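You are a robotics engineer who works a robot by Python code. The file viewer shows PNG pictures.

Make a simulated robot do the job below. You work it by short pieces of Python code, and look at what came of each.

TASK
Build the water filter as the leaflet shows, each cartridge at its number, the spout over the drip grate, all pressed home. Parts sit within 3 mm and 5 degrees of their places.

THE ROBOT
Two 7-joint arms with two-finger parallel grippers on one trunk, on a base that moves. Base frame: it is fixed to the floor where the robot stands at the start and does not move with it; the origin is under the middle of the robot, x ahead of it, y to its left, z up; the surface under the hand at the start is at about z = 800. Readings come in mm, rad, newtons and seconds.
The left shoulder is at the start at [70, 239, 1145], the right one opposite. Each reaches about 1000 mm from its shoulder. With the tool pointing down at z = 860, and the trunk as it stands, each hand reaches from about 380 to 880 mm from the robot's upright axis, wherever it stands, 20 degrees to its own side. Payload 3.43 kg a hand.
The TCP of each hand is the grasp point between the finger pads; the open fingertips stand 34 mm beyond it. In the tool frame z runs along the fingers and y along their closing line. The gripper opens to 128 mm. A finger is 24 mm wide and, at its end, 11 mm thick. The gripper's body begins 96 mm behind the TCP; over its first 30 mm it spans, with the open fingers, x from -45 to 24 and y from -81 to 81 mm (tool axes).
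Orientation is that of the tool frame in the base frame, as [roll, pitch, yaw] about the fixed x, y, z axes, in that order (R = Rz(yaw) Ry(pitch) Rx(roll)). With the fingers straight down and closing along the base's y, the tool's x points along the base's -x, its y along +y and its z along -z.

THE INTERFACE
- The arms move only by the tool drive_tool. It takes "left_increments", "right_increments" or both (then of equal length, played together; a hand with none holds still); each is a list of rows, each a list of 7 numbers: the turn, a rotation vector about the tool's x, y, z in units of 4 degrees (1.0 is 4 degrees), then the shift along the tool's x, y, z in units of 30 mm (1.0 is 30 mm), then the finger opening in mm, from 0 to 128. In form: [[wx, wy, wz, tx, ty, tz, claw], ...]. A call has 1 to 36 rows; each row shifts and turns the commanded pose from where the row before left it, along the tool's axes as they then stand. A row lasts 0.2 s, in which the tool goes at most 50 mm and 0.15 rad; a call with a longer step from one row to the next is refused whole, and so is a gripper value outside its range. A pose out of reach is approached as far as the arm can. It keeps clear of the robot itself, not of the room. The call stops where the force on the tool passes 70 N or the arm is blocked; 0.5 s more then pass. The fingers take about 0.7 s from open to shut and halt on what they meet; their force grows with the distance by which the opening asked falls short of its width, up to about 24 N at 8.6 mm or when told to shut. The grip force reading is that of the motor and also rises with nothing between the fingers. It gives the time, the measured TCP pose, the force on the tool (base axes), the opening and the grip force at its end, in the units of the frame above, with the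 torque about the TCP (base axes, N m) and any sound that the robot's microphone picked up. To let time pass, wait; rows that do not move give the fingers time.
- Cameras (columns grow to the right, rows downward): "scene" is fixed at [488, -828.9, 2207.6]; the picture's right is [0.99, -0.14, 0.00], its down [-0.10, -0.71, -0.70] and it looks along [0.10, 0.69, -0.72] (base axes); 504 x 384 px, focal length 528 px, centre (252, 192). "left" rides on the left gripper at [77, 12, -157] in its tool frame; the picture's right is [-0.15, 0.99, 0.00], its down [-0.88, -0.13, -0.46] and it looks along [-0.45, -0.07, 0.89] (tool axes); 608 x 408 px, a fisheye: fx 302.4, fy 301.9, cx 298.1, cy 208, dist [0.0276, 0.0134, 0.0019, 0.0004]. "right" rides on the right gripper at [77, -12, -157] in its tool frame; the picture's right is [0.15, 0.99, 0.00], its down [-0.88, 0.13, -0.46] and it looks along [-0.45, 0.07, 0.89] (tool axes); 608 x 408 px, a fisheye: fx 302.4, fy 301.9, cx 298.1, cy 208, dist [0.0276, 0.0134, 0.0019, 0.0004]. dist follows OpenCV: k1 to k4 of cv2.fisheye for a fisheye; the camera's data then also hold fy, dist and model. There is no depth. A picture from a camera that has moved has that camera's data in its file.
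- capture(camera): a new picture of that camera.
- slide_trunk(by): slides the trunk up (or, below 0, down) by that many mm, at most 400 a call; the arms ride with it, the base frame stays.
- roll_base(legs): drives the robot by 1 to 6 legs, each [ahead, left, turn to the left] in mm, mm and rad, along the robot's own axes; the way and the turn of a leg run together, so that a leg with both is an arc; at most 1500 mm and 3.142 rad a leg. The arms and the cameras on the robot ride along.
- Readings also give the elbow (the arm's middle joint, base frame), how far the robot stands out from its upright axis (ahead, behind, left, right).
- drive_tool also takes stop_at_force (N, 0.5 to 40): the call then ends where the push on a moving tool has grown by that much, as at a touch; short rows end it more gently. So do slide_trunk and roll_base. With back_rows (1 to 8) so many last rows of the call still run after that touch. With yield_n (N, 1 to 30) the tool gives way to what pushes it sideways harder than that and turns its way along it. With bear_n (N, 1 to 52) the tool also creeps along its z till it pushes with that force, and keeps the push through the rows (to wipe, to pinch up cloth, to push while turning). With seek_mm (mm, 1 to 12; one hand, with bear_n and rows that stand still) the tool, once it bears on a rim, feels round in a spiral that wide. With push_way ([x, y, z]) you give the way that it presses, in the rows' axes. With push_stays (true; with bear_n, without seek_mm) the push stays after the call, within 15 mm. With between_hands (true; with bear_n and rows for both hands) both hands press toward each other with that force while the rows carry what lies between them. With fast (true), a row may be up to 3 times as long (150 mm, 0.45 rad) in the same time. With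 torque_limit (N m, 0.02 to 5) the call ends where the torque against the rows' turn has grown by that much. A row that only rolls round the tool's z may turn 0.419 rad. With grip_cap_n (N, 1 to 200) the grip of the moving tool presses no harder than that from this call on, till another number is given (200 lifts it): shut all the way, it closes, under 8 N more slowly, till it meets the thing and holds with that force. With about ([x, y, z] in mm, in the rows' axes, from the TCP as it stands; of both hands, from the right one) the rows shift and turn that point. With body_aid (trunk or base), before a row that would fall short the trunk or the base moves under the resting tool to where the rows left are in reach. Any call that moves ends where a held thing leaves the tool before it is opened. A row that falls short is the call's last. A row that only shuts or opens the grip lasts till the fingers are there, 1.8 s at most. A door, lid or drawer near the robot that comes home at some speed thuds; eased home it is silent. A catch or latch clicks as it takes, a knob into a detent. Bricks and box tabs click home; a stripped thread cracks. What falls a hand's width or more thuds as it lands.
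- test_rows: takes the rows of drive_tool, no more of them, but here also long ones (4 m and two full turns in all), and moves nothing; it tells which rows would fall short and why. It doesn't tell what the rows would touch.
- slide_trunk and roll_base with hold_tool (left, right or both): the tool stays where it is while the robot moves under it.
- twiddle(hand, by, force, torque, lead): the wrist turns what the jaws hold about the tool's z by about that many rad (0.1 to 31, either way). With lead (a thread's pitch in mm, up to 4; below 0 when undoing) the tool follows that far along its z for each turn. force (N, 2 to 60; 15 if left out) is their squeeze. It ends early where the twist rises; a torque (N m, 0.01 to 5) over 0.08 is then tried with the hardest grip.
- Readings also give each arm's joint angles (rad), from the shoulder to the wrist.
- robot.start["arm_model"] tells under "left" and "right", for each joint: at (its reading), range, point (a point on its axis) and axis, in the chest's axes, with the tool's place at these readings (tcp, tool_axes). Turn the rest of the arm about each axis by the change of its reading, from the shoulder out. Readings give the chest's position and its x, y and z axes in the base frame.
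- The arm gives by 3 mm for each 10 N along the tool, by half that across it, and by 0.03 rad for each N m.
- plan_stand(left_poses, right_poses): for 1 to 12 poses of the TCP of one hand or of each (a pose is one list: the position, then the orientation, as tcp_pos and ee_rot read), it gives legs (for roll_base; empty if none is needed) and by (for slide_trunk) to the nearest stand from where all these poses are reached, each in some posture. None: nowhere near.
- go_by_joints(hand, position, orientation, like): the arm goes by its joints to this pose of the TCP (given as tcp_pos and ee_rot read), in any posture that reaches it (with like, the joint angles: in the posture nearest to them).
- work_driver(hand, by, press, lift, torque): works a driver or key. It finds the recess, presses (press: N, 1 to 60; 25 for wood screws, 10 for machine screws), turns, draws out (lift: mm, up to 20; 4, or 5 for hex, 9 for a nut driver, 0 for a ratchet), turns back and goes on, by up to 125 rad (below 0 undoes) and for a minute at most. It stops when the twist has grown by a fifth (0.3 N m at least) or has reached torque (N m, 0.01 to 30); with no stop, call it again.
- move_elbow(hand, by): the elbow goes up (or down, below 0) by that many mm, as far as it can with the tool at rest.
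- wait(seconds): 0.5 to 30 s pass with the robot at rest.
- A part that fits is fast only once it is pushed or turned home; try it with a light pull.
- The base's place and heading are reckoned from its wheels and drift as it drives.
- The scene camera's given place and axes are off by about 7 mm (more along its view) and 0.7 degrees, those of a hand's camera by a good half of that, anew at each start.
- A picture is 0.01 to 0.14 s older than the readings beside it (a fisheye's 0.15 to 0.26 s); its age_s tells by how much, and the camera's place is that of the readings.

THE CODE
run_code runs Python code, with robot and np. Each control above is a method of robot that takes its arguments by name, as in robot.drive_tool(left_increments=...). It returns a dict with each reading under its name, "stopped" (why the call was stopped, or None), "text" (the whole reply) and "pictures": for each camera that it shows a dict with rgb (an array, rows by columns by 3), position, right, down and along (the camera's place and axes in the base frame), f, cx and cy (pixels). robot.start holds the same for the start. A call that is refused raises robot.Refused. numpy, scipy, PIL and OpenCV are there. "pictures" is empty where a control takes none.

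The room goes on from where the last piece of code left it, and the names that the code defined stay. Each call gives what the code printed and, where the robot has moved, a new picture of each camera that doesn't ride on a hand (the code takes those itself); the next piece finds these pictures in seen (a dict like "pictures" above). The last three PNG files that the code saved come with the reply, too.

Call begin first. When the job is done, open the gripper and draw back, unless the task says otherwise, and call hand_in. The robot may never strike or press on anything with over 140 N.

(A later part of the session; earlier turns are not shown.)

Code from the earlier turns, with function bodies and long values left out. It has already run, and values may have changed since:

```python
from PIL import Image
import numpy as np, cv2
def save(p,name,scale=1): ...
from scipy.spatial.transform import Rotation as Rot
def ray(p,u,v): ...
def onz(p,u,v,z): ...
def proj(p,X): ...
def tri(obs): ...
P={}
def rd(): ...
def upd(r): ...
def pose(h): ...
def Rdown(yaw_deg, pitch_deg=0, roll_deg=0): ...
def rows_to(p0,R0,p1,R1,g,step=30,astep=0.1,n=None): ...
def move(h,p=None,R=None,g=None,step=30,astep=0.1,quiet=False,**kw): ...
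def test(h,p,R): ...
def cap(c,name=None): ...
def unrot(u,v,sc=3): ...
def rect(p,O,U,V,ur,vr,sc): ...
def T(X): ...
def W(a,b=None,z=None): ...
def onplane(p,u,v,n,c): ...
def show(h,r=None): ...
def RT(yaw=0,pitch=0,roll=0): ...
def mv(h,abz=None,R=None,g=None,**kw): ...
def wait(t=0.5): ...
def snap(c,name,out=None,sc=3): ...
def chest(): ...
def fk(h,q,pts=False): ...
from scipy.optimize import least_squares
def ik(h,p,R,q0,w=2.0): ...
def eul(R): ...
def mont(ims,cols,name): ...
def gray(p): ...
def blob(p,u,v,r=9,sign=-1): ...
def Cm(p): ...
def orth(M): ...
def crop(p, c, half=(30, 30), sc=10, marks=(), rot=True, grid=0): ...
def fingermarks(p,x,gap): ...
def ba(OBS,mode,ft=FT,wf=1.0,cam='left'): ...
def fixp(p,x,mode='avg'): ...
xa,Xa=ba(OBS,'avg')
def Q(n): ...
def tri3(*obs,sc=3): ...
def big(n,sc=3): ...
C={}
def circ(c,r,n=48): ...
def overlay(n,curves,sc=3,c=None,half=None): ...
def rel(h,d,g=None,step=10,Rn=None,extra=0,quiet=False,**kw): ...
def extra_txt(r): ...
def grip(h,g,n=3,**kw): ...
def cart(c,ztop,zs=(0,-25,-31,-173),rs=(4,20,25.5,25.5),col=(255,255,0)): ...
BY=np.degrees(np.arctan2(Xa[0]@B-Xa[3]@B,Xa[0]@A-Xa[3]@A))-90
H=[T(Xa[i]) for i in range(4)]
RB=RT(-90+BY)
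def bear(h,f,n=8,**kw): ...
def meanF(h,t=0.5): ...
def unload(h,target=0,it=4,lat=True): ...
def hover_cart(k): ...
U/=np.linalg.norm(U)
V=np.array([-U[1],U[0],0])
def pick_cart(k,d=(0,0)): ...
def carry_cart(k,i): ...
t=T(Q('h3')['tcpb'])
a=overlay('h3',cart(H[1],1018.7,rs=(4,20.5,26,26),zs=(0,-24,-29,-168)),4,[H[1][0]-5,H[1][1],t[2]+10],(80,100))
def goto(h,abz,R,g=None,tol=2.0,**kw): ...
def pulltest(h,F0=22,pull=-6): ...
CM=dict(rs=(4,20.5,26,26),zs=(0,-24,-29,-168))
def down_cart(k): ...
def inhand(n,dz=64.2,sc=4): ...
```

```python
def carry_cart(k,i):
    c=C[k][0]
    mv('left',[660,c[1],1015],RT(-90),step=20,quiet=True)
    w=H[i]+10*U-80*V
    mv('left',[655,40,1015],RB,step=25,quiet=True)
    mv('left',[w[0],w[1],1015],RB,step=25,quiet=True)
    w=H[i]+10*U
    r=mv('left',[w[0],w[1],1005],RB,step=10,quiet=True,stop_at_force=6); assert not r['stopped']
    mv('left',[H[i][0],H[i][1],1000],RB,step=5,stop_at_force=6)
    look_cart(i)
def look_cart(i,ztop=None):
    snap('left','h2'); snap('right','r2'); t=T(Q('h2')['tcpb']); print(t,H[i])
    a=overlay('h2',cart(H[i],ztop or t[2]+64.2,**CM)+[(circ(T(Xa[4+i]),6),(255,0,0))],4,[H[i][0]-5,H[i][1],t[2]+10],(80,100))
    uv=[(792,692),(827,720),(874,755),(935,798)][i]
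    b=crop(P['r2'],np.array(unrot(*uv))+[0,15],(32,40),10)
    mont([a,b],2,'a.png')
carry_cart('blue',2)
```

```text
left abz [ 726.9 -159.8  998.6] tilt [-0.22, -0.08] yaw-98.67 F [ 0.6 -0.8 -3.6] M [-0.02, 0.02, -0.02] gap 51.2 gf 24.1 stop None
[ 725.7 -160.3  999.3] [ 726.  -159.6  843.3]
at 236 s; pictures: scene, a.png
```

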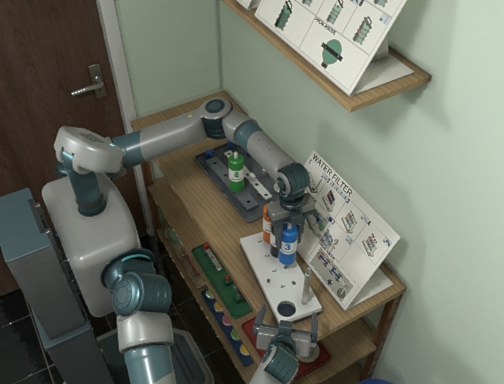

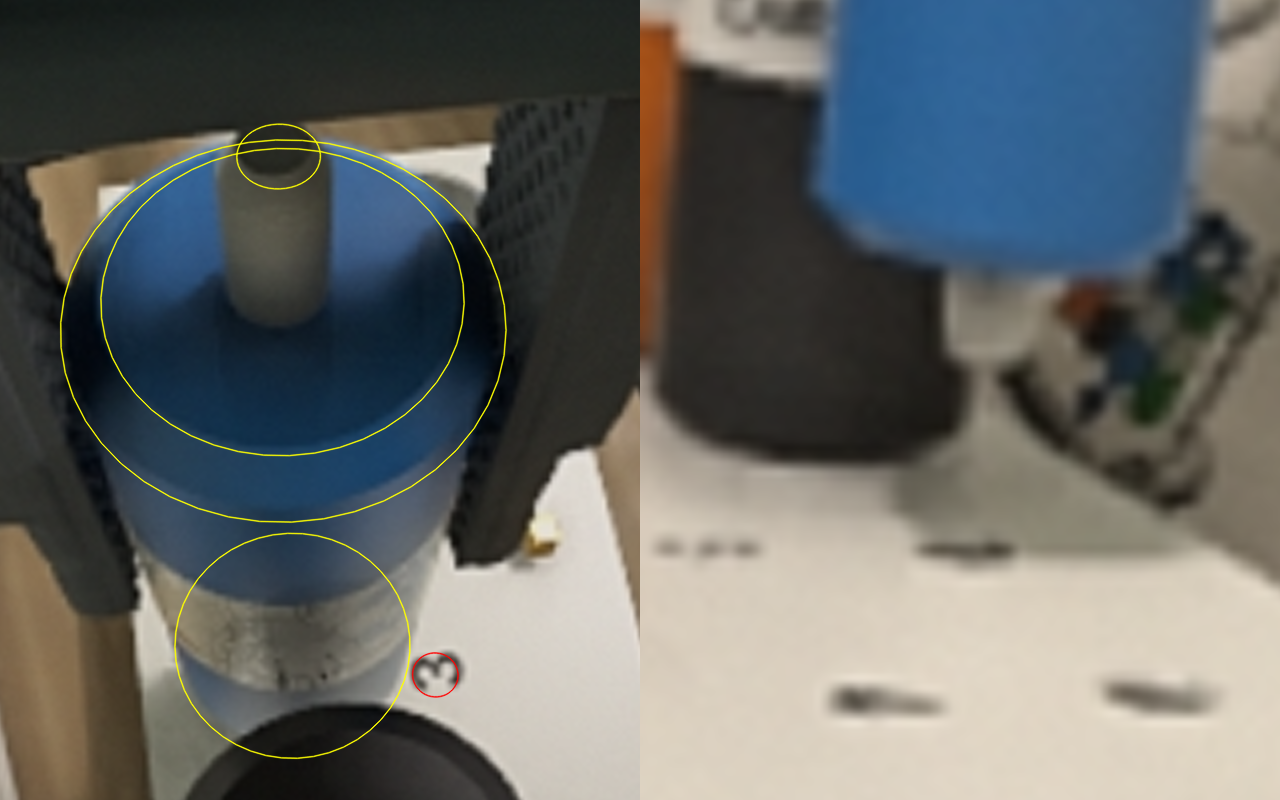

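```python
def insert_cart(i,d=(0,0)):
    z0=T(pose('left')[0])[2]
    r=rel('left',[d[0],d[1],978-z0],step=4,stop_at_force=5,quiet=True); show('left'); assert not r['stopped']
    r=rel('left',[0,0,-20],step=1.5,stop_at_force=6)
    z=T(pose('left')[0])[2]
    if z>968: print('not entered'); look_cart(i); return False
    r=rel('left',[0,0,-12],step=1,stop_at_force=15)
    r=bear('left',26)
    look_cart(i,1018.7); return True
insert_cart(2,(-0.5,0.2))
```

```text
left abz [ 724.5 -160.2  976.3] tilt [-0.22, -0.08] yaw-98.67 F [-0.3  0.3 -3. ] M [0.03, -0.01, 0.01] gap 51.2 gf 24.5 stop None
left abz [ 725.  -158.4  967. ] tilt [0.47, 0.22] yaw-98.44 F [ 2.1  0.6 -2.4] M [0.16, -0.22, 0.02] gap 51.2 gf 24.2 stop stopped in row 9 (left hand): the force on the tool changed by as much as was asked; the commanded pose now lies on the row's line, as far along as the tool got
  > left joints allow a turn about the tool's z of: [2.793, -3.491]
  > stopped in row 9 (left hand): the force on the tool changed by as much as was asked; the commanded pose now lies on the row's line, as far along as the tool got
left abz [ 725.8 -159.2  959.7] tilt [0.4, 0.11] yaw-98.50 F [2.9 1.6 6.1] M [0.18, -0.22, 0.0] gap 51.2 gf 23.8 stop None
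  > left joints allow a turn about the tool's z of: [2.793, -3.491]
left abz [ 725.2 -158.5  955. ] tilt [0.2, -0.03] yaw-98.61 F [ 2.7  1.3 23.3] M [0.07, -0.06, 0.02] gap 51.2 gf 23.9 stop None
  > left_mean force: [1.54, 2.63, 16.48]
  > right_mean force: [-0.09, -0.02, -0.06]
  > left joints allow a turn about the tool's z of: [2.793, -3.142]
  > heard: snap
[ 725.6 -158.4  954.9] [ 726.  -159.6  843.3]
at 245 s; pictures: scene, a.png
```

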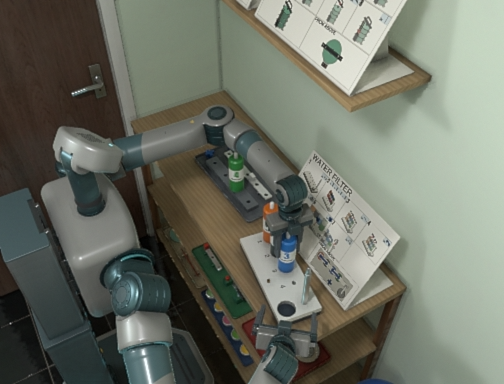

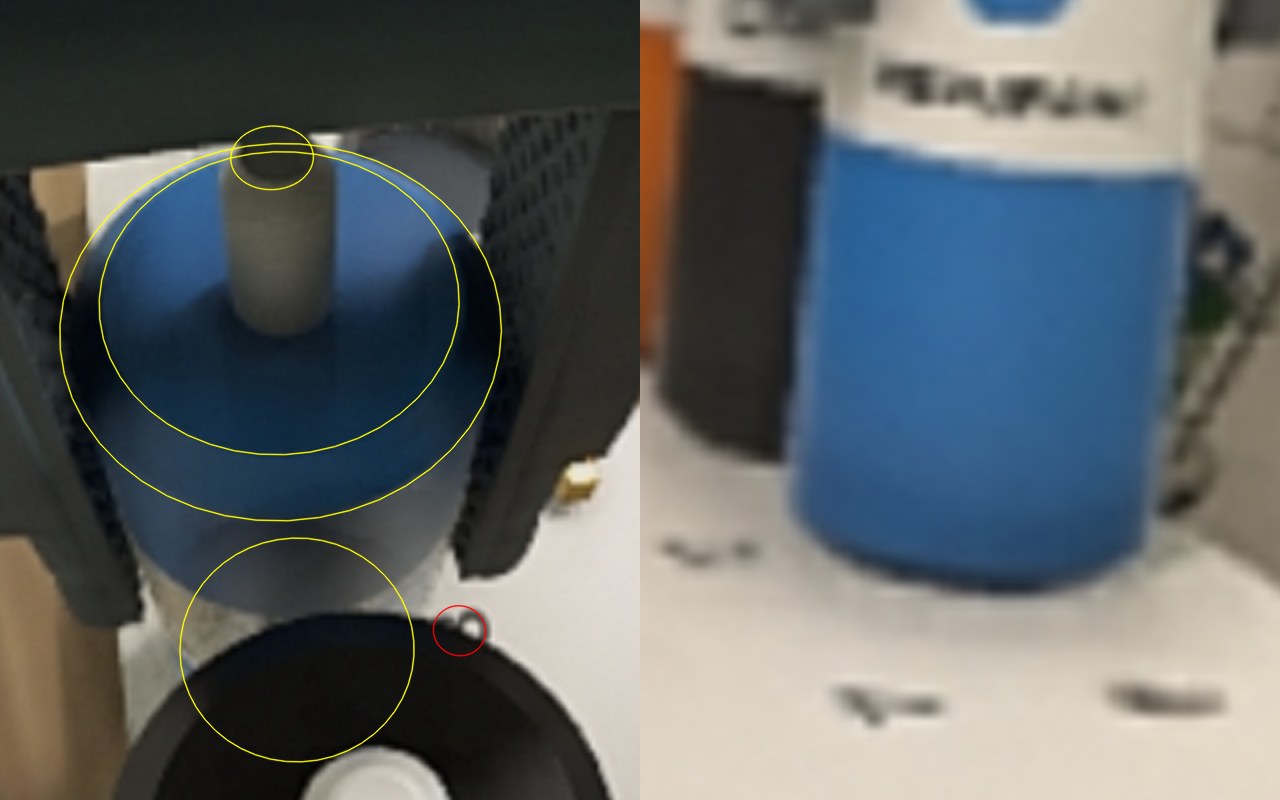

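```python
pulltest('left')
grip('left',84,n=2)
rel('left',[0,0,120],step=15,stop_at_force=8)
down_cart('green')
```

```text
F [2.3 1.2 7.4] z 955.0
   F [ 3.2 -0.   1. ] z 955.0
   F [ 2.1  0.4 -0.8] z 955.0
   F [ 1.2 -0.9 -2.9] z 955.0
   F [ 0.5 -2.2 -5.4] z 954.9
   F [ 0.3 -2.3 -6.1] z 954.9
   F [ 0.1 -0.1 -2.9] z 954.9
   F [ 1.2  0.1 -0.3] z 955.2
left abz [ 725.8 -160.5  953.5] tilt [-0.16, -0.03] yaw-98.50 F [ 0.7 -0.4 -0.1] M [-0.0, -0.01, 0.02] gap 83.6 gf 0.2 stop None
  > left_mean force: [0.29, 0.29, -0.02]
  > right_mean force: [0.02, -0.03, -0.12]
  > left joints allow a turn about the tool's z of: [2.793, -3.491]
left abz [ 725.5 -158.5 1075.7] tilt [-0.16, -0.03] yaw-98.50 F [ 0.3 -0.2  0. ] M [-0.01, 0.01, 0.0] gap 83.6 gf 0.0 stop None
  > left joints allow a turn about the tool's z of: [2.793, -3.665]
left abz [ 766.3  238.4 1039.5] tilt [0.21, 0.17] yaw-90.02 F [0.7 0.1 0.5] M [-0.02, 0.03, 0.0] gap 83.6 gf 0.0 stop None
left abz [768.7 241.7 932.4] tilt [-0.55, 0.11] yaw-89.96 F [-0.8  0.2 -0.2] M [-0.01, -0.02, 0.02] gap 83.6 gf 0.1 stop None
[768.4 241.7 932.7] [767.6 240.8 992.2]
at 270 s; pictures: scene, a.png
```

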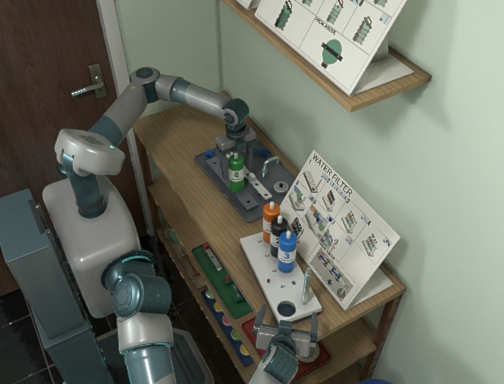

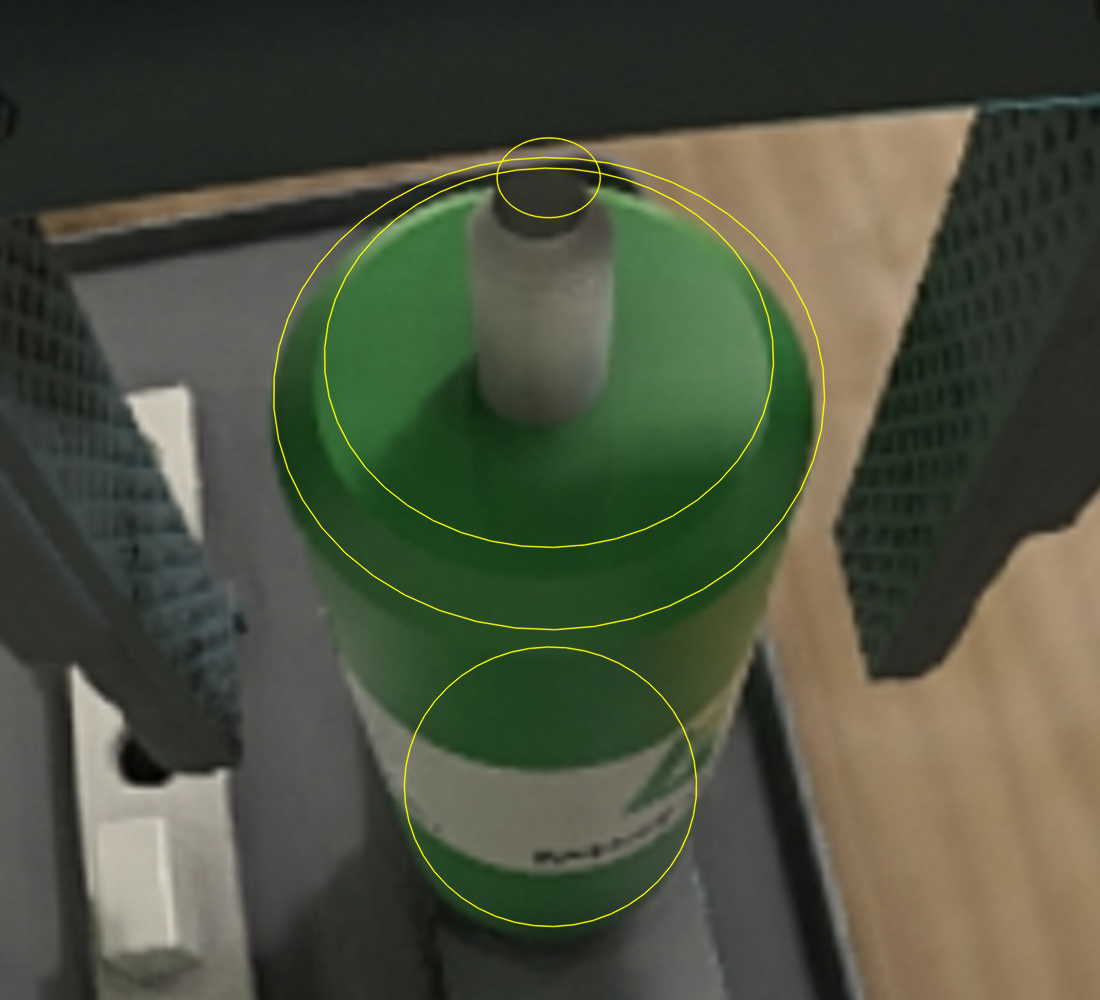

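```python
mv('left',[768.3,243.2,931.8],RT(-90),step=2)
grip('left',58,n=2); r=grip('left',0,n=4); snap('left','k0')
r=rel('left',[0,0,10],step=2,stop_at_force=8); assert not r['stopped']
r=rel('left',[0,0,20],step=4,stop_at_force=8); assert not r['stopped']
rel('left',[0,0,52],step=10); snap('left','k3')
mont([inhand('k%d'%i,sc=3) for i in (0,3)],2,'b.png')
carry_cart('green',3)
```

```text
left abz [767.9 241.9 931.5] tilt [-0.09, -0.11] yaw-90.02 F [0.3 0.4 0.4] M [0.0, 0.03, 0.02] gap 83.6 gf 0.1 stop None
left abz [767.9 241.8 931.6] tilt [0.21, -0.29] yaw-90.01 F [-0.3  0.  -0.8] M [-0.0, -0.01, 0.02] gap 57.7 gf 0.1 stop None
  > left_mean force: [0.32, 0.03, -0.05]
  > right_mean force: [0.01, 0.03, 0.16]
  > left joints allow a turn about the tool's z of: [2.443, -3.491]
left abz [767.5 242.  931.6] tilt [0.09, -0.29] yaw-90.02 F [ 0.9 -1.1  0. ] M [-0.03, -0.03, 0.03] gap 51.6 gf 23.8 stop None
  > left_mean force: [0.44, 0.21, 0.66]
  > right_mean force: [0.01, -0.03, -0.07]
  > left joints allow a turn about the tool's z of: [2.443, -3.491]
left abz [768.5 240.5 939.9] tilt [0.09, -0.17] yaw-90.02 F [ 0.3 -0.4 -2.7] M [0.03, -0.01, -0.01] gap 51.6 gf 23.8 stop None
  > left joints allow a turn about the tool's z of: [2.443, -3.491]
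left abz [768.3 241.3 960.9] tilt [0.09, -0.17] yaw-90.02 F [ 0.2  0.5 -2.3] M [0.01, -0.02, -0.02] gap 51.6 gf 23.8 stop None
  > left joints allow a turn about the tool's z of: [2.443, -3.491]
left abz [ 768.9  240.7 1012.5] tilt [0.09, -0.17] yaw-90.02 F [ 0.2 -0.1 -3. ] M [0.03, -0.02, 0.04] gap 51.6 gf 24.1 stop None
  > left joints allow a turn about the tool's z of: [2.443, -3.491]
left abz [ 717.4 -219.8  998.6] tilt [-0.2, -0.32] yaw-98.32 F [ 0.1  0.2 -2.8] M [0.01, -0.02, 0.01] gap 51.6 gf 23.9 stop None
[ 716.9 -220.1  999.1] [ 716.9 -220.5  843.4]
at 291 s; pictures: scene, b.png, a.png
```

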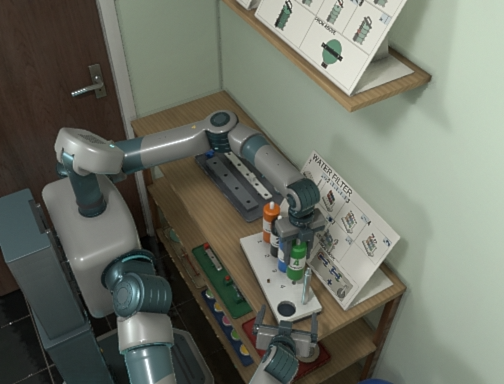

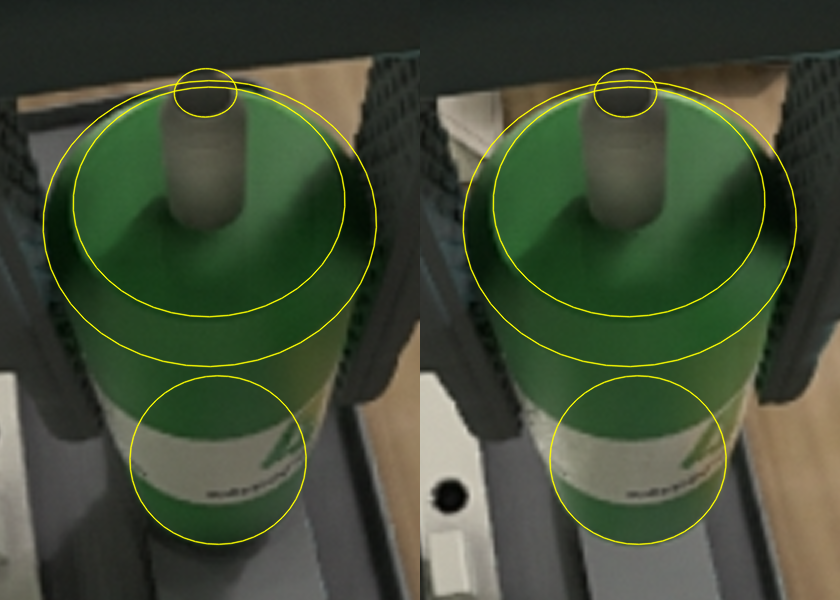

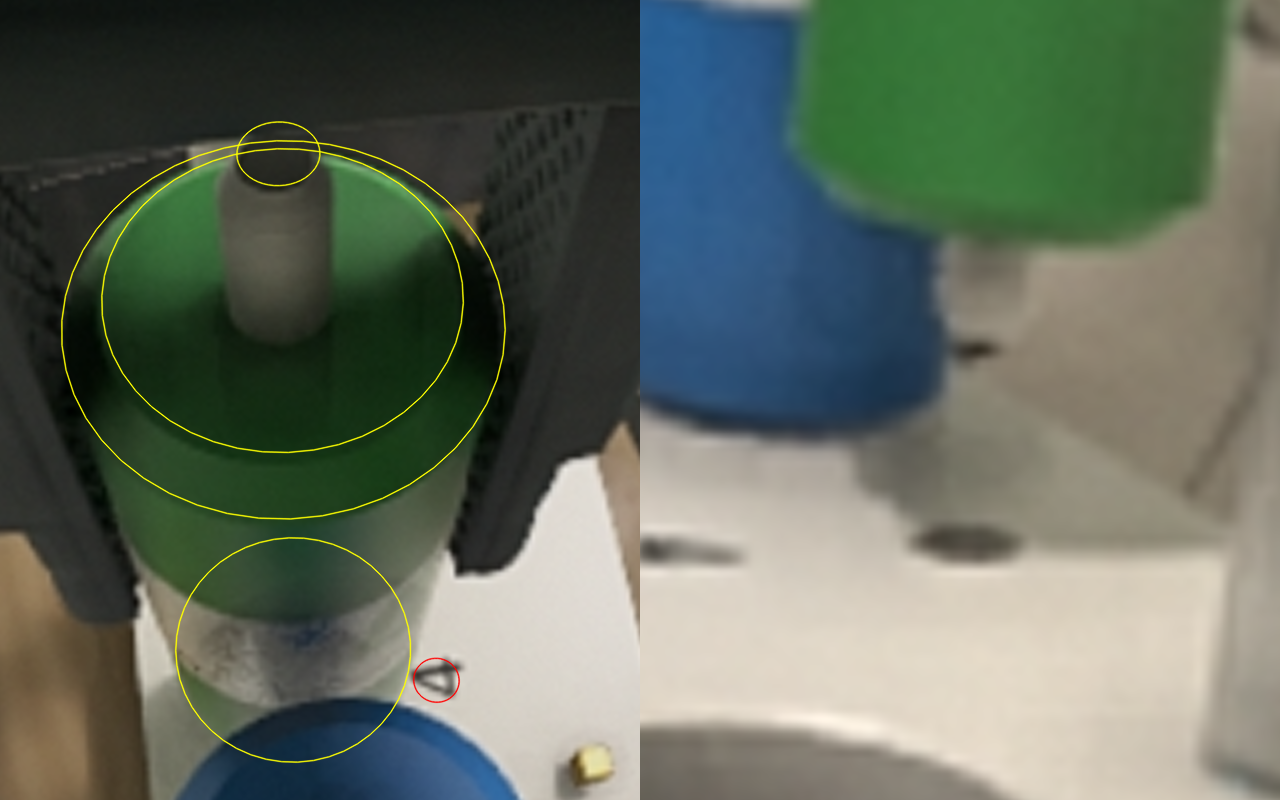

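```python
insert_cart(3,(0.2,-0.4))
```

```text
left abz [ 717.1 -221.5  977.5] tilt [-0.2, -0.32] yaw-98.32 F [ 0.1 -0.5 -2.7] M [0.04, 0.01, -0.02] gap 51.6 gf 23.5 stop None
left abz [ 717.9 -222.4  963.8] tilt [-0.08, 0.48] yaw-98.32 F [-0.1  1.2 -6.2] M [0.17, -0.01, -0.01] gap 51.6 gf 23.5 stop stopped in row 13 (left hand): the force on the tool changed by as much as was asked; the commanded pose now lies on the row's line, as far along as the tool got
  > left joints allow a turn about the tool's z of: [2.793, -3.316]
  > stopped in row 13 (left hand): the force on the tool changed by as much as was asked; the commanded pose now lies on the row's line, as far along as the tool got
left abz [ 717.8 -220.3  958.7] tilt [-0.45, -0.05] yaw-98.27 F [ 0.3 -0.6 -1.4] M [0.04, 0.01, 0.0] gap 51.6 gf 23.7 stop stopped in row 12 (left hand): the force on the tool changed by as much as was asked; the commanded pose now lies on the row's line, as far along as the tool got
  > left joints allow a turn about the tool's z of: [2.793, -3.316]
  > stopped in row 12 (left hand): the force on the tool changed by as much as was asked; the commanded pose now lies on the row's line, as far along as the tool got
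left abz [ 717.5 -219.8  954.2] tilt [-0.08, -0.34] yaw-98.27 F [-0.3  3.1 23.2] M [-0.04, -0.06, -0.03] gap 51.8 gf 23.6 stop None
  > left_mean force: [-0.94, 1.34, 16.27]
  > right_mean force: [0.37, 0.11, 0.16]
  > left joints allow a turn about the tool's z of: [2.793, -3.316]
  > heard: snap
[ 717.2 -220.   954.1] [ 716.9 -220.5  843.4]
at 302 s; pictures: scene, a.png
```

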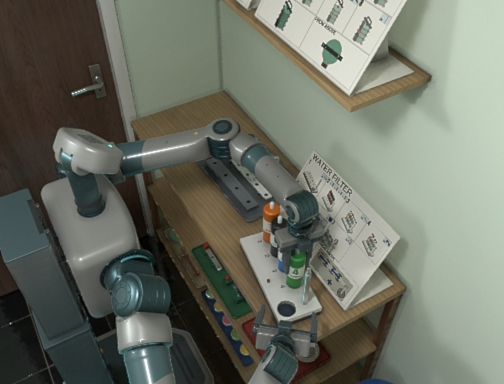

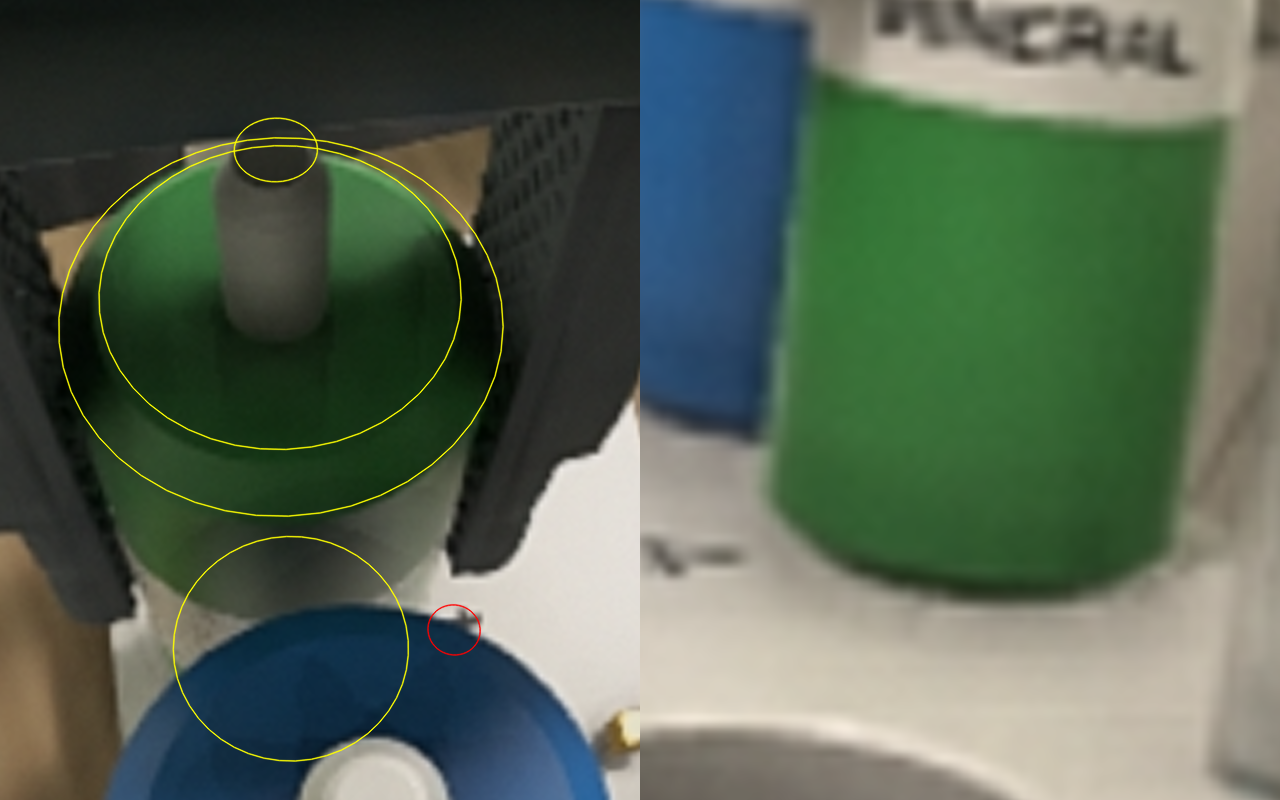

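```python
pulltest('left')
grip('left',84,n=2)
rel('left',[0,0,125],step=15,stop_at_force=8)
for i,(pp,R) in enumerate([([712,-260,1085],RB),([730,-130,1085],RB),([730,-200,1085],RT(BY)),([745,-80,1085],RT(BY))]):
    mv('left',pp,R,g=128); snap('left','e%d'%i)
mont([big('e%d'%i,1.5) for i in range(4)],2,'a.png')
```

```text
F [-0.9  2.   9.1] z 954.2
   F [ 0.5 -1.2  2.9] z 954.2
   F [-0.9  1.3 -5.2] z 954.3
   F [-0.8  1.  -6.2] z 954.3
   F [ 0.2 -0.9 -3.7] z 954.3
   F [-0.5  0.8  0.1] z 954.3
left abz [ 717.8 -220.2  954.1] tilt [-0.29, -0.13] yaw-98.38 F [ 0.2  0.3 -0.1] M [0.01, 0.04, 0.03] gap 83.5 gf 0.1 stop None
  > left_mean force: [-0.07, 0.03, 0.05]
  > right_mean force: [0.09, -0.04, 0.09]
  > left joints allow a turn about the tool's z of: [2.793, -3.316]
left abz [ 716.5 -219.2 1080.9] tilt [-0.3, -0.25] yaw-98.38 F [ 0.2 -0.1 -0.2] M [0.04, -0.01, 0.07] gap 83.5 gf 0.1 stop None
  > left joints allow a turn about the tool's z of: [2.618, -3.491]
left abz [ 711.8 -261.1 1084.7] tilt [0.29, 0.19] yaw-98.21 F [ 0.8 -0.9  0.3] M [0.01, -0.01, 0.0] gap 127.6 gf 0.0 stop None
left abz [ 727.  -130.8 1081.8] tilt [-0.2, -0.32] yaw-98.84 F [-0.2  0.4  0. ] M [0.02, 0.01, -0.02] gap 127.6 gf 0.1 stop None
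left abz [ 734.7 -199.3 1086.1] tilt [0.14, 0.19] yaw-8.53 F [ 0.  -0.5 -0.2] M [0.0, 0.01, 0.04] gap 127.6 gf 0.0 stop None
left abz [ 743.5  -79.4 1085.1] tilt [0.03, -0.16] yaw-8.70 F [-0.8 -0.4  0.7] M [-0.01, 0.02, 0.0] gap 127.6 gf 0.1 stop None
at 325 s; pictures: scene, a.png
```

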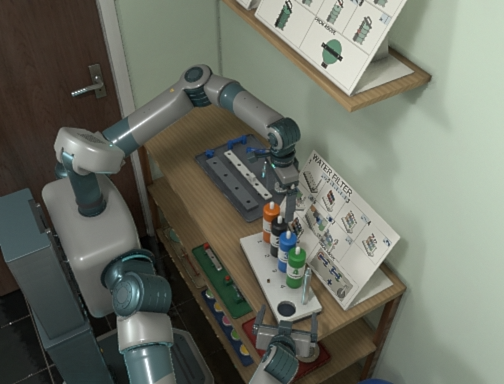

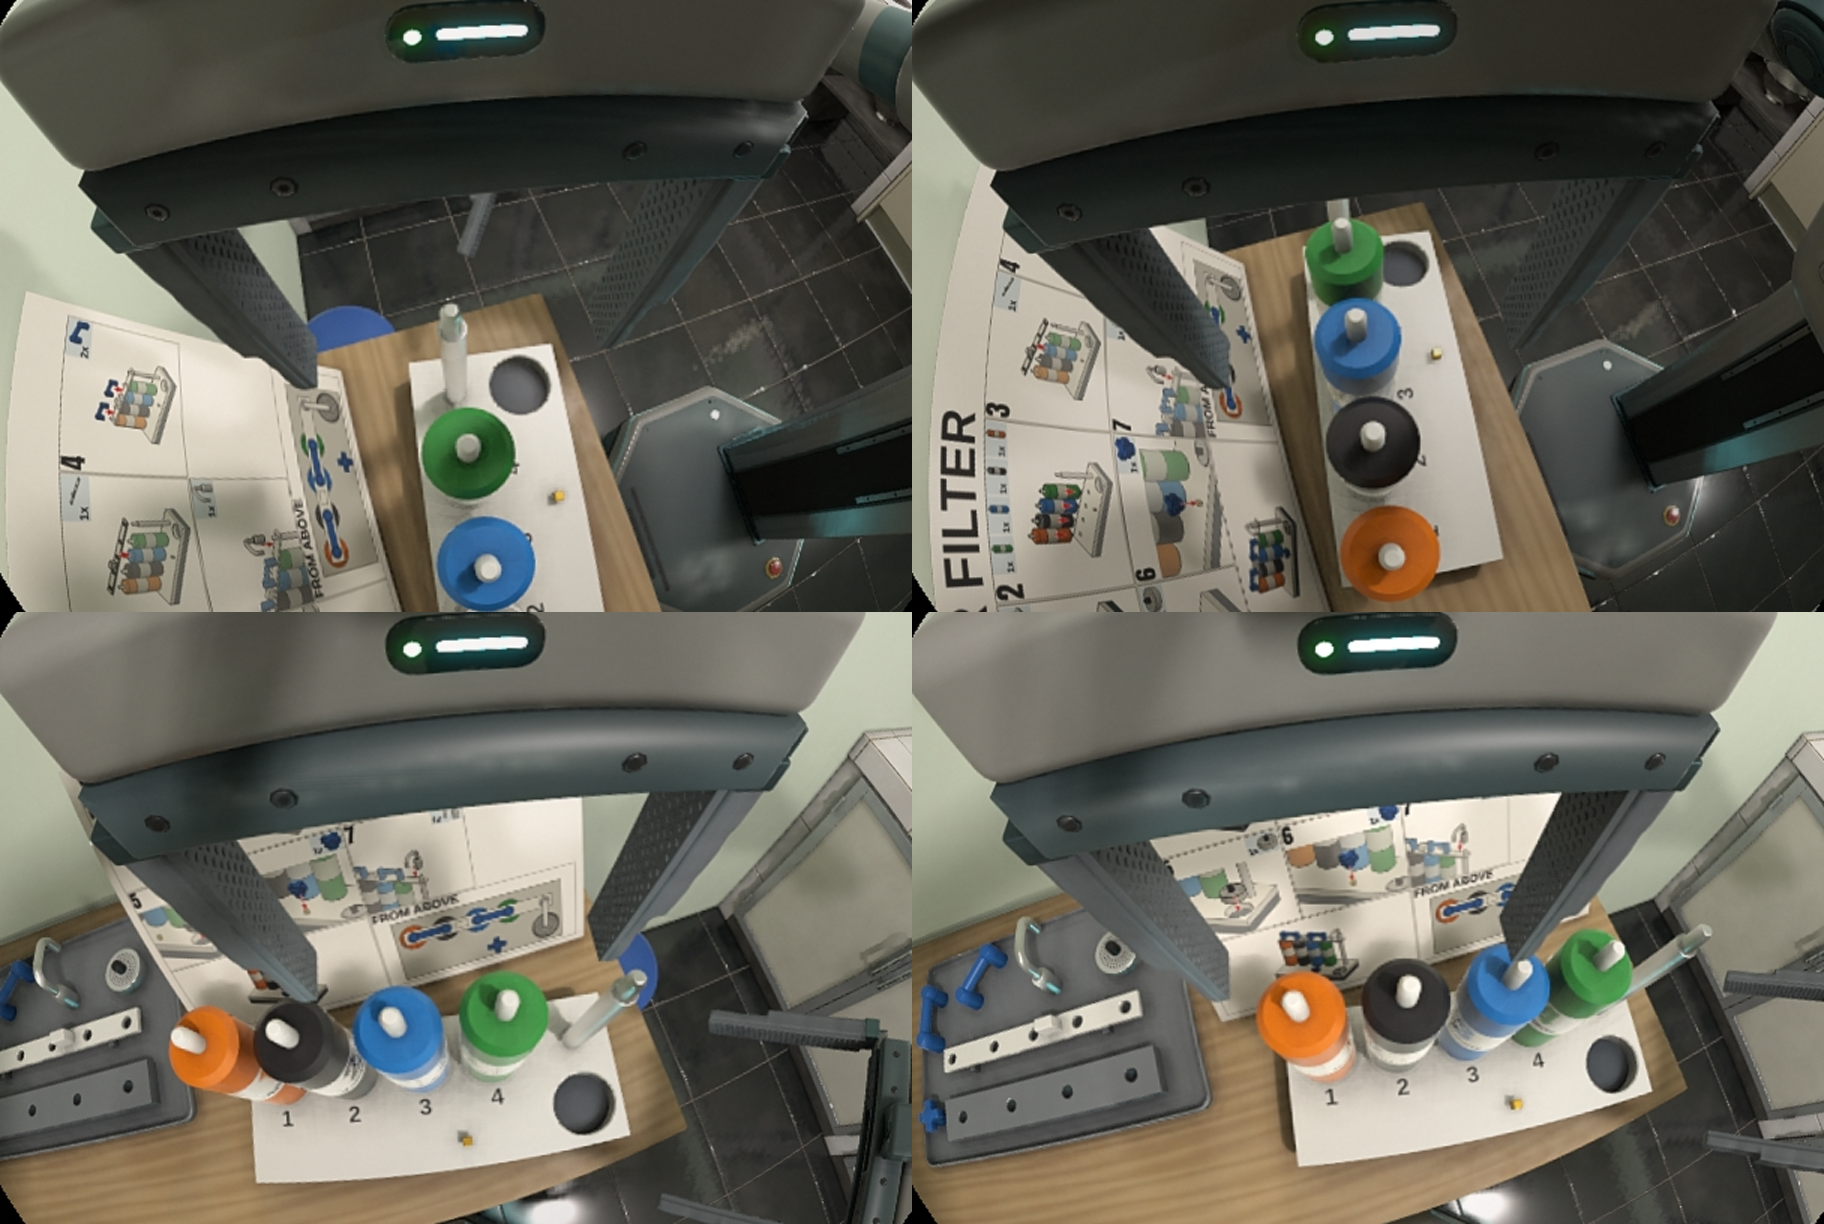

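```python
def m15(i,u,v): return ('e%d'%i,u-(i%2)*912,v-(i//2)*612)
TIP=[tri3(m15(1,1391,557),m15(2,179,1033),m15(3,1292,1000),sc=1.5),
     tri3(m15(1,1373,432),m15(2,274,1027),m15(3,1409,987),sc=1.5),
     tri3(m15(0,487,569),m15(1,1355,315),m15(2,390,1015),m15(3,1525,967),sc=1.5),
     tri3(m15(0,468,442),m15(1,1341,224),m15(2,509,997),m15(3,1618,947),sc=1.5),
     tri3(m15(0,449,311),m15(2,639,977),m15(3,1706,931),sc=1.5)]
for t in TIP: print(*t)
mv('left',[770,120,1085],RT(40),quiet=True)
print(test('left',W(830,252,1000),RT(92.4)))
mv('left',[820,252,1020],RT(92.4)); snap('left','b0')
mv('left',[839,300,940],RT(92.4)); snap('left','b1')
mv('left',[840,252,900],RT(92.4),g=60); snap('left','b2')
print(rd()['left_joint angles'])
Image.fromarray(big('b1')).save('a.png');Image.fromarray(big('b2')).save('b.png')
```

```text
[ 745.6  -38.3 1016.7] [ 1.4 -0.2  0.6 -1.2 -0.6  0.2]
[ 735.6  -98.1 1017. ] [ 1.  -0.2  0.3 -1.6 -0.5  0.8]
[ 726.6 -161.3 1017.4] [-0.9 -0.4  1.1  0.  -0.4 -0.9  0.1  0.5]
[ 718.2 -222.3 1017.6] [ 0.1 -1.4  1.1  0.3 -0.6 -0.9 -0.5 -0.4]
[ 707.  -294.2 1016.8] [-0.2 -0.1 -0.3 -0.1  0.2  0.3]
every row is in reach
left abz [ 817.4  252.9 1017.1] tilt [-0.22, 0.33] yaw92.48 F [-1.3  0.6  0.2] M [0.03, -0.02, -0.01] gap 127.6 gf 0.1 stop None
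left abz [841.3 299.6 939. ] tilt [-0.03, -0.12] yaw92.31 F [ 1.1  0.4 -0.5] M [0.03, -0.0, -0.02] gap 127.6 gf 0.1 stop None
left abz [840.7 251.2 903. ] tilt [0.03, 0.06] yaw92.31 F [ 0.5 -0.4  2. ] M [-0.01, -0.01, 0.0] gap 60.2 gf 0.1 stop None
[1.801, 0.672, -1.957, 1.607, 1.747, -1.325, 2.489]
at 334 s; pictures: scene, a.png, b.png
```

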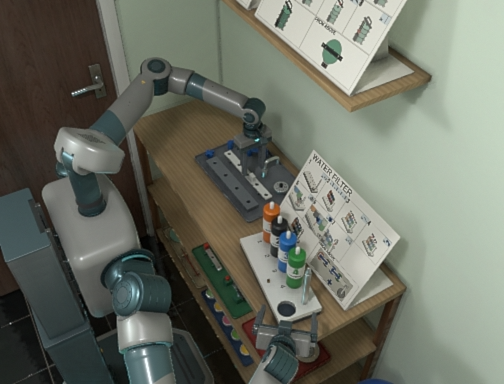

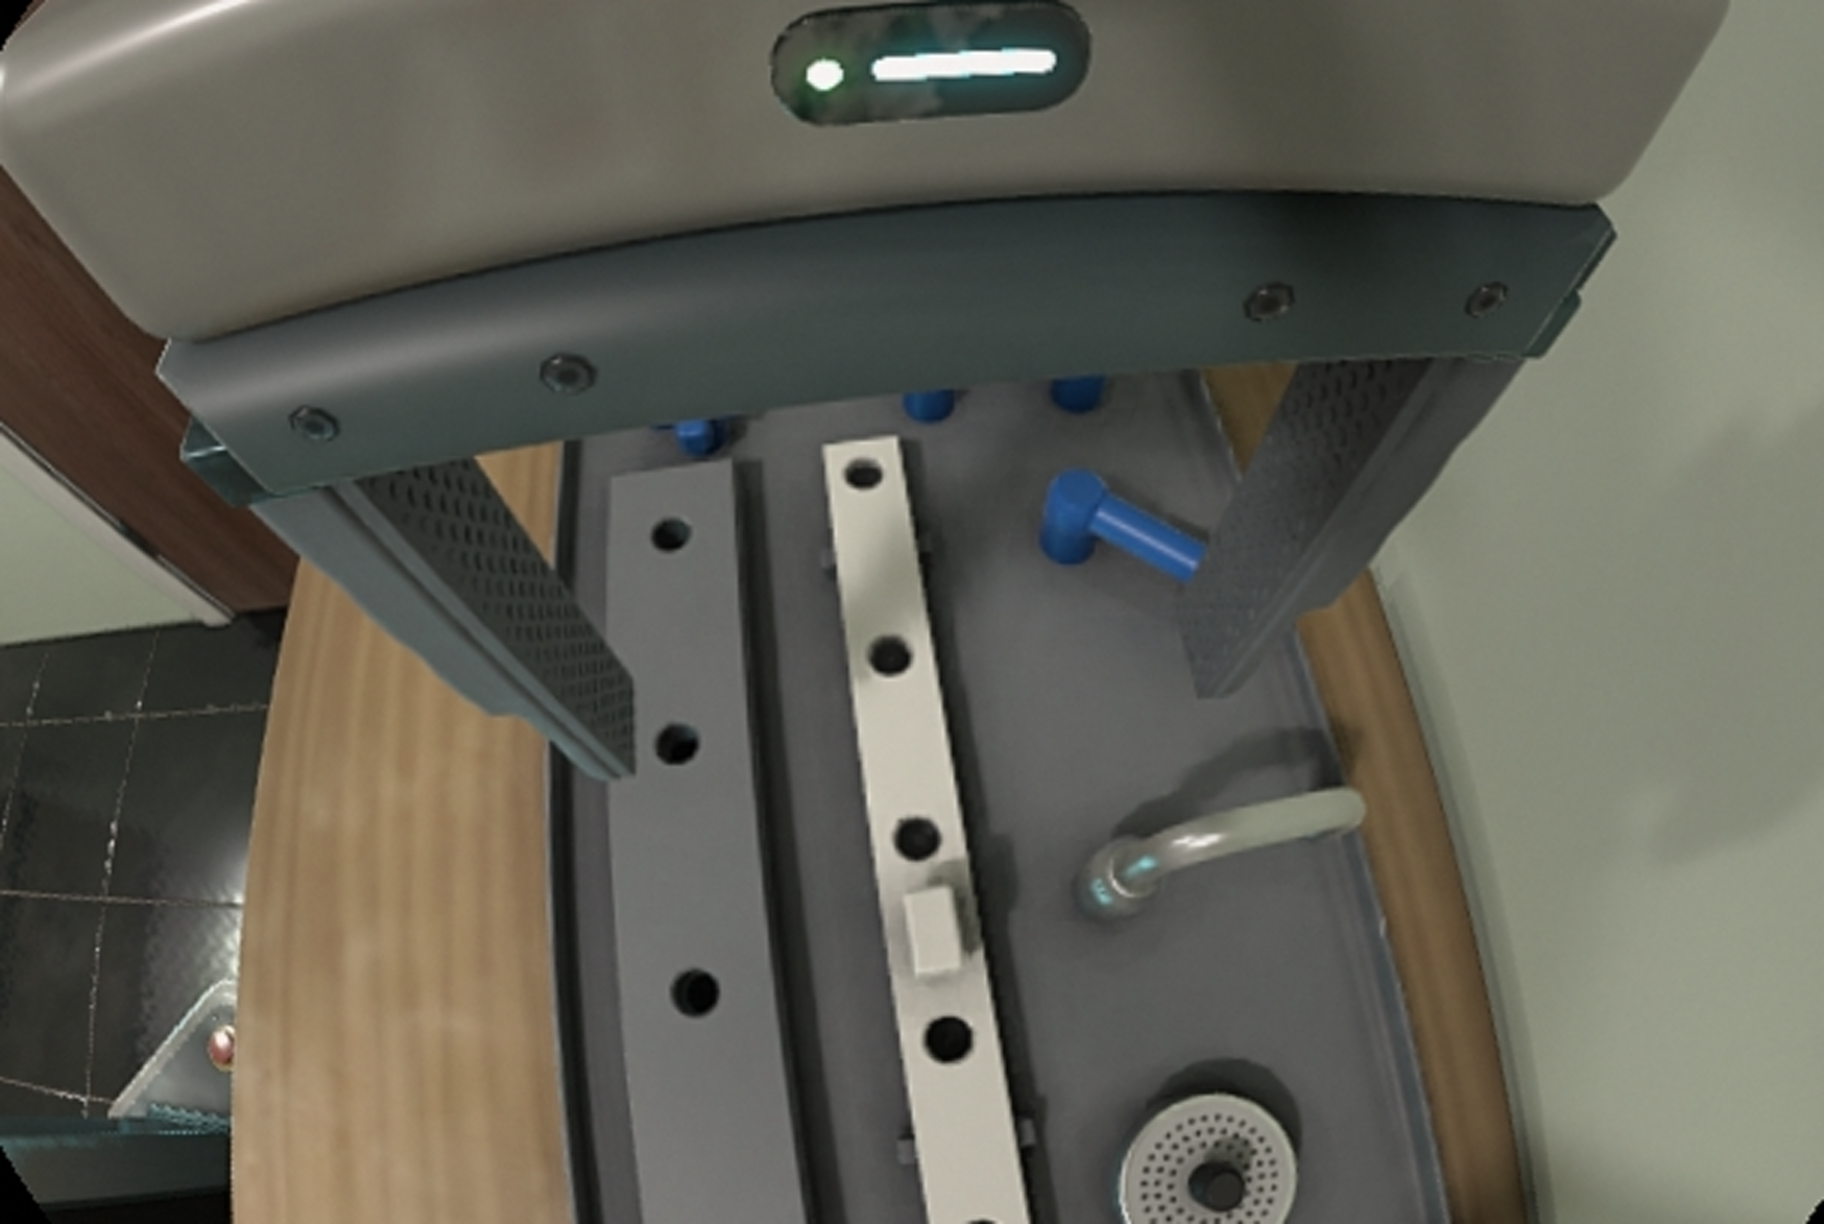

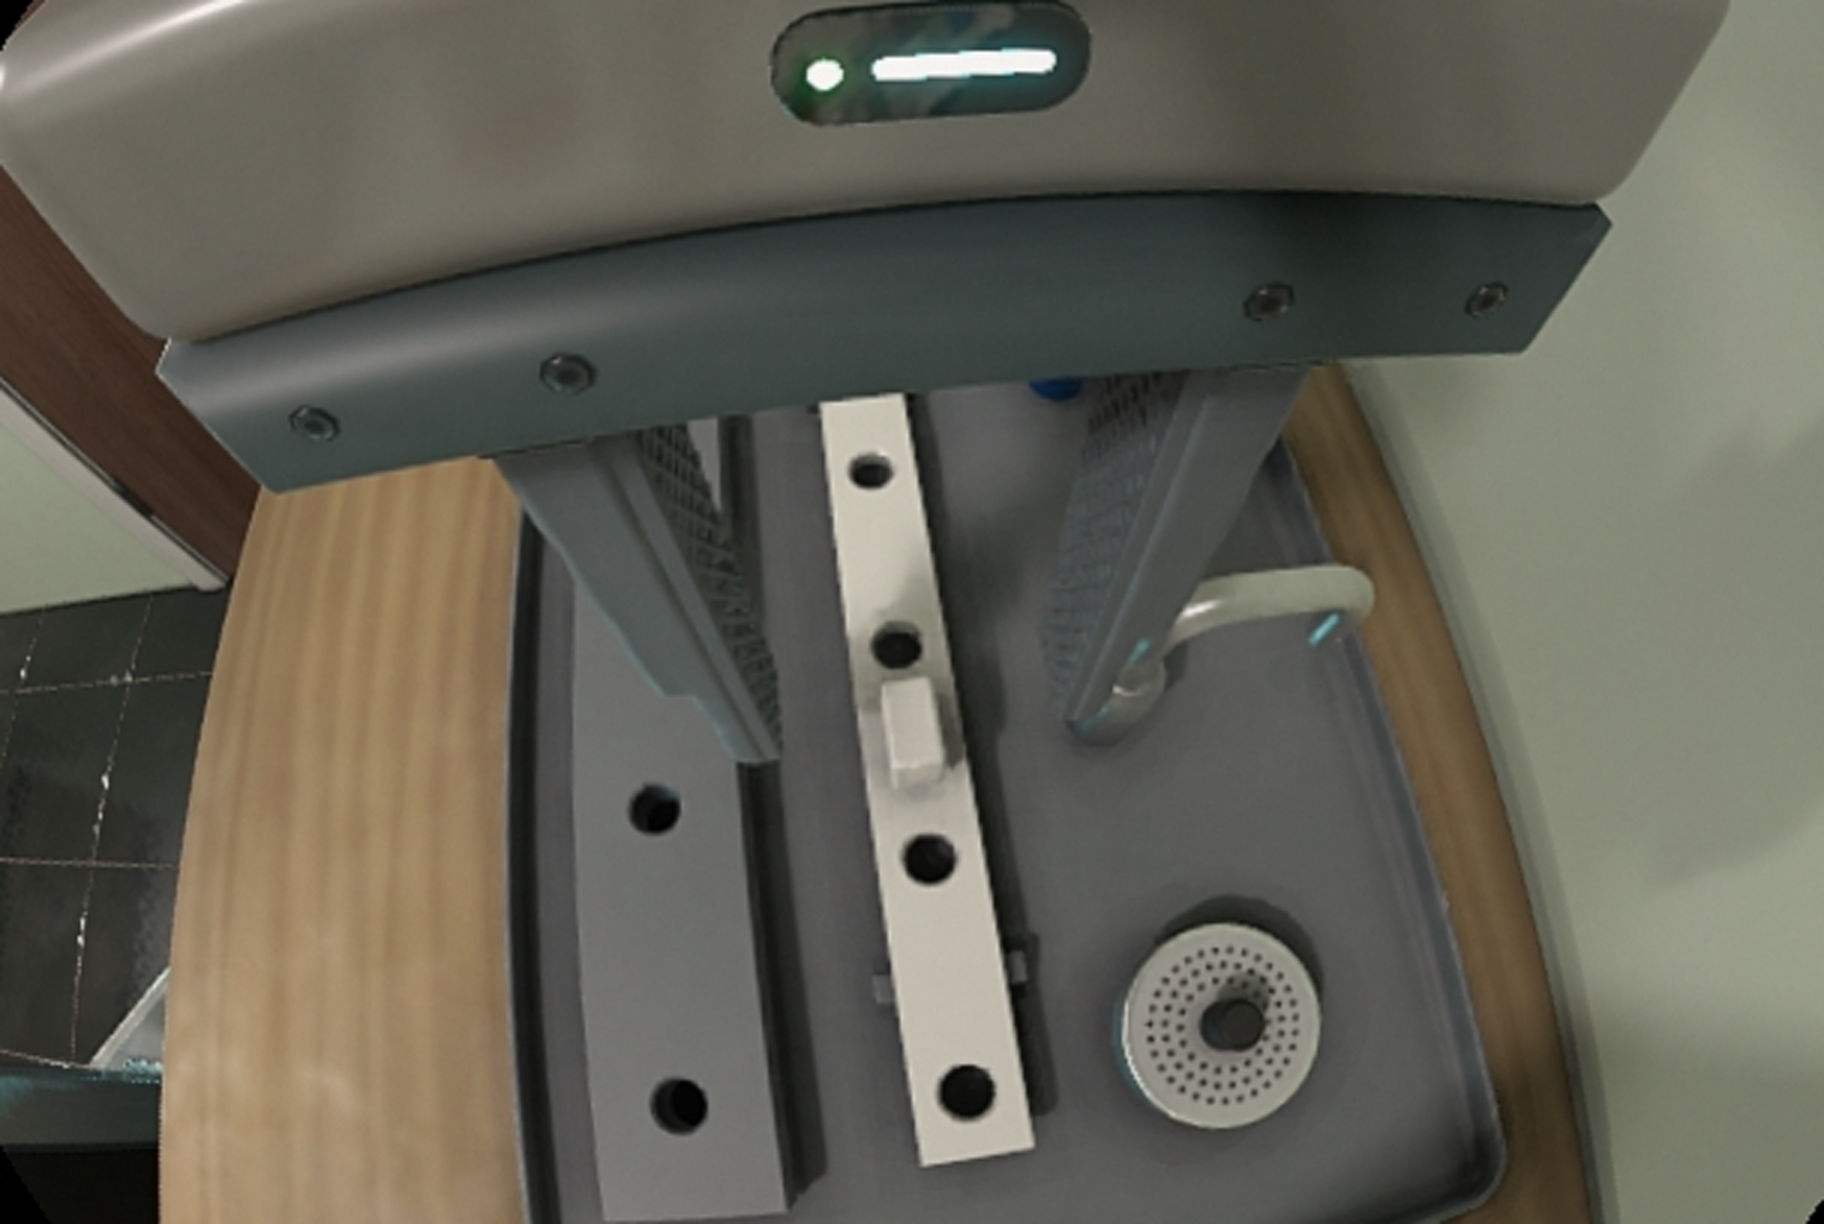

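```python
from scipy.ndimage import map_coordinates, gaussian_filter
def edge_obs(q,X,rng=3.0,minc=6):
    # X: ordered 3D points of a curve; returns found image edge points, normals, strengths
    uv=proj(q,X); tg=np.gradient(uv,axis=0); tg/=np.linalg.norm(tg,axis=1)[:,None]+1e-9; nr=np.c_[-tg[:,1],tg[:,0]]
    s=np.arange(-rng,rng+.01,0.25); pts=uv[:,None,:]+s[None,:,None]*nr[:,None,:]
    im=gaussian_filter(q['rgb'].astype(float),(0.6,0.6,0))
    g=0
    for c in range(3):
        a=map_coordinates(im[...,c],[(pts+0.5*nr[:,None,:])[...,1],(pts+0.5*nr[:,None,:])[...,0]],order=3,mode='nearest')
        b=map_coordinates(im[...,c],[(pts-0.5*nr[:,None,:])[...,1],(pts-0.5*nr[:,None,:])[...,0]],order=3,mode='nearest')
        g=g+(a-b)**2
    g=np.sqrt(g/3); k=g.argmax(1); st=g.max(1)
    ok=(k>0)&(k<len(s)-1)&(st>minc)&(uv[:,0]>3)&(uv[:,0]<604)&(uv[:,1]>3)&(uv[:,1]<404)
    return uv+s[k][:,None]*nr,nr,ok
def fit_edges(views,model,x0,sig,rngs=(4,2.5,1.5),minc=6,verbose=True):
    # model(x,q)-> list of curves (world pts)
    x0=np.array(x0,float); x=x0.copy(); sig=np.array(sig,float)
    for rng in rngs:
        ob=[[edge_obs(q,X,rng,minc) for X in model(x,q)] for q in views]
        def f(x):
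            out=[(x-x0)/sig*0.5]
            for q,o in zip(views,ob):
                for X,(e,nr,ok) in zip(model(x,q),o): out.append(((proj(q,X)-e)*nr).sum(1)[ok])
            return np.concatenate(out)
        s=least_squares(f,x,loss='soft_l1',f_scale=0.4); x=s.x
    if verbose: print('fit',np.round(x,2).tolist(),'n',len(s.fun),'med',round(float(np.median(np.abs(s.fun))),2))
    return x
def seg(a,b,n=20): return np.linspace(W(np.array(a,float)),W(np.array(b,float)),n)
for nm,(a,b) in dict(h2=((949,1039),(929,859)),h3=((917,838),(897,647)),h4=((890,656),(870,470)),lug1=((904,892),(880,684)),lug2=((950,884),(929,676)),lug3=((915,975),(893,772)),lug4=((963,967),(945,764)),grk=((1222,1190),(1240,1023))).items():
    print(nm,*tri3(('b1',*a),('b2',*b)))
BH=np.array([0,62,124,186,260.])
def barmodel(x,q,which=range(5)):
    c=x[:3]; u=np.array([np.cos(np.radians(x[3])),np.sin(np.radians(x[3])),0]); v=np.array([-u[1],u[0],0])
    out=[circ(c+u*(BH[i]-93),x[4],24) for i in which]
    return out
xb=fit_edges([Q('b0'),Q('b1'),Q('b2')],lambda x,q:barmodel(x,q,range(5) if q['tcp'][2]>920 else range(4)),[840.7,253.5,819,92.4,6.7],[5,5,5,3,1],rngs=(5,3,1.5))
mont([overlay(n,[(X,(255,0,0)) for X in barmodel(xb,None)],3,[840,280,819],(70,170)) for n in ('b0','b1','b2')],3,'a.png')
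```

```text
h2 [842.4 222.1 821.1] [ 0.2 -0.  -0.2  0. ]
h3 [839.5 283.5 821.2] [-0.  0.  0. -0.]
h4 [836.5 343.3 824.5] [ 0.1 -0.  -0.2  0. ]
lug1 [834.1 264.  842.7] [ 0.1 -0.  -0.1  0. ]
lug2 [846.8 265.  842.6] [ 0.2 -0.  -0.2  0. ]
lug3 [835.1 240.8 841.6] [-0.2  0.   0.3 -0. ]
lug4 [848.1 241.7 841.3] [-0.1  0.   0.1 -0. ]
grk [911.1 168.3 838.2] [-0.  -0.   0.1  0. ]
fit [841.01, 252.92, 819.03, 92.67, 6.94] n 324 med 0.27
at 334 s; pictures: a.png
```

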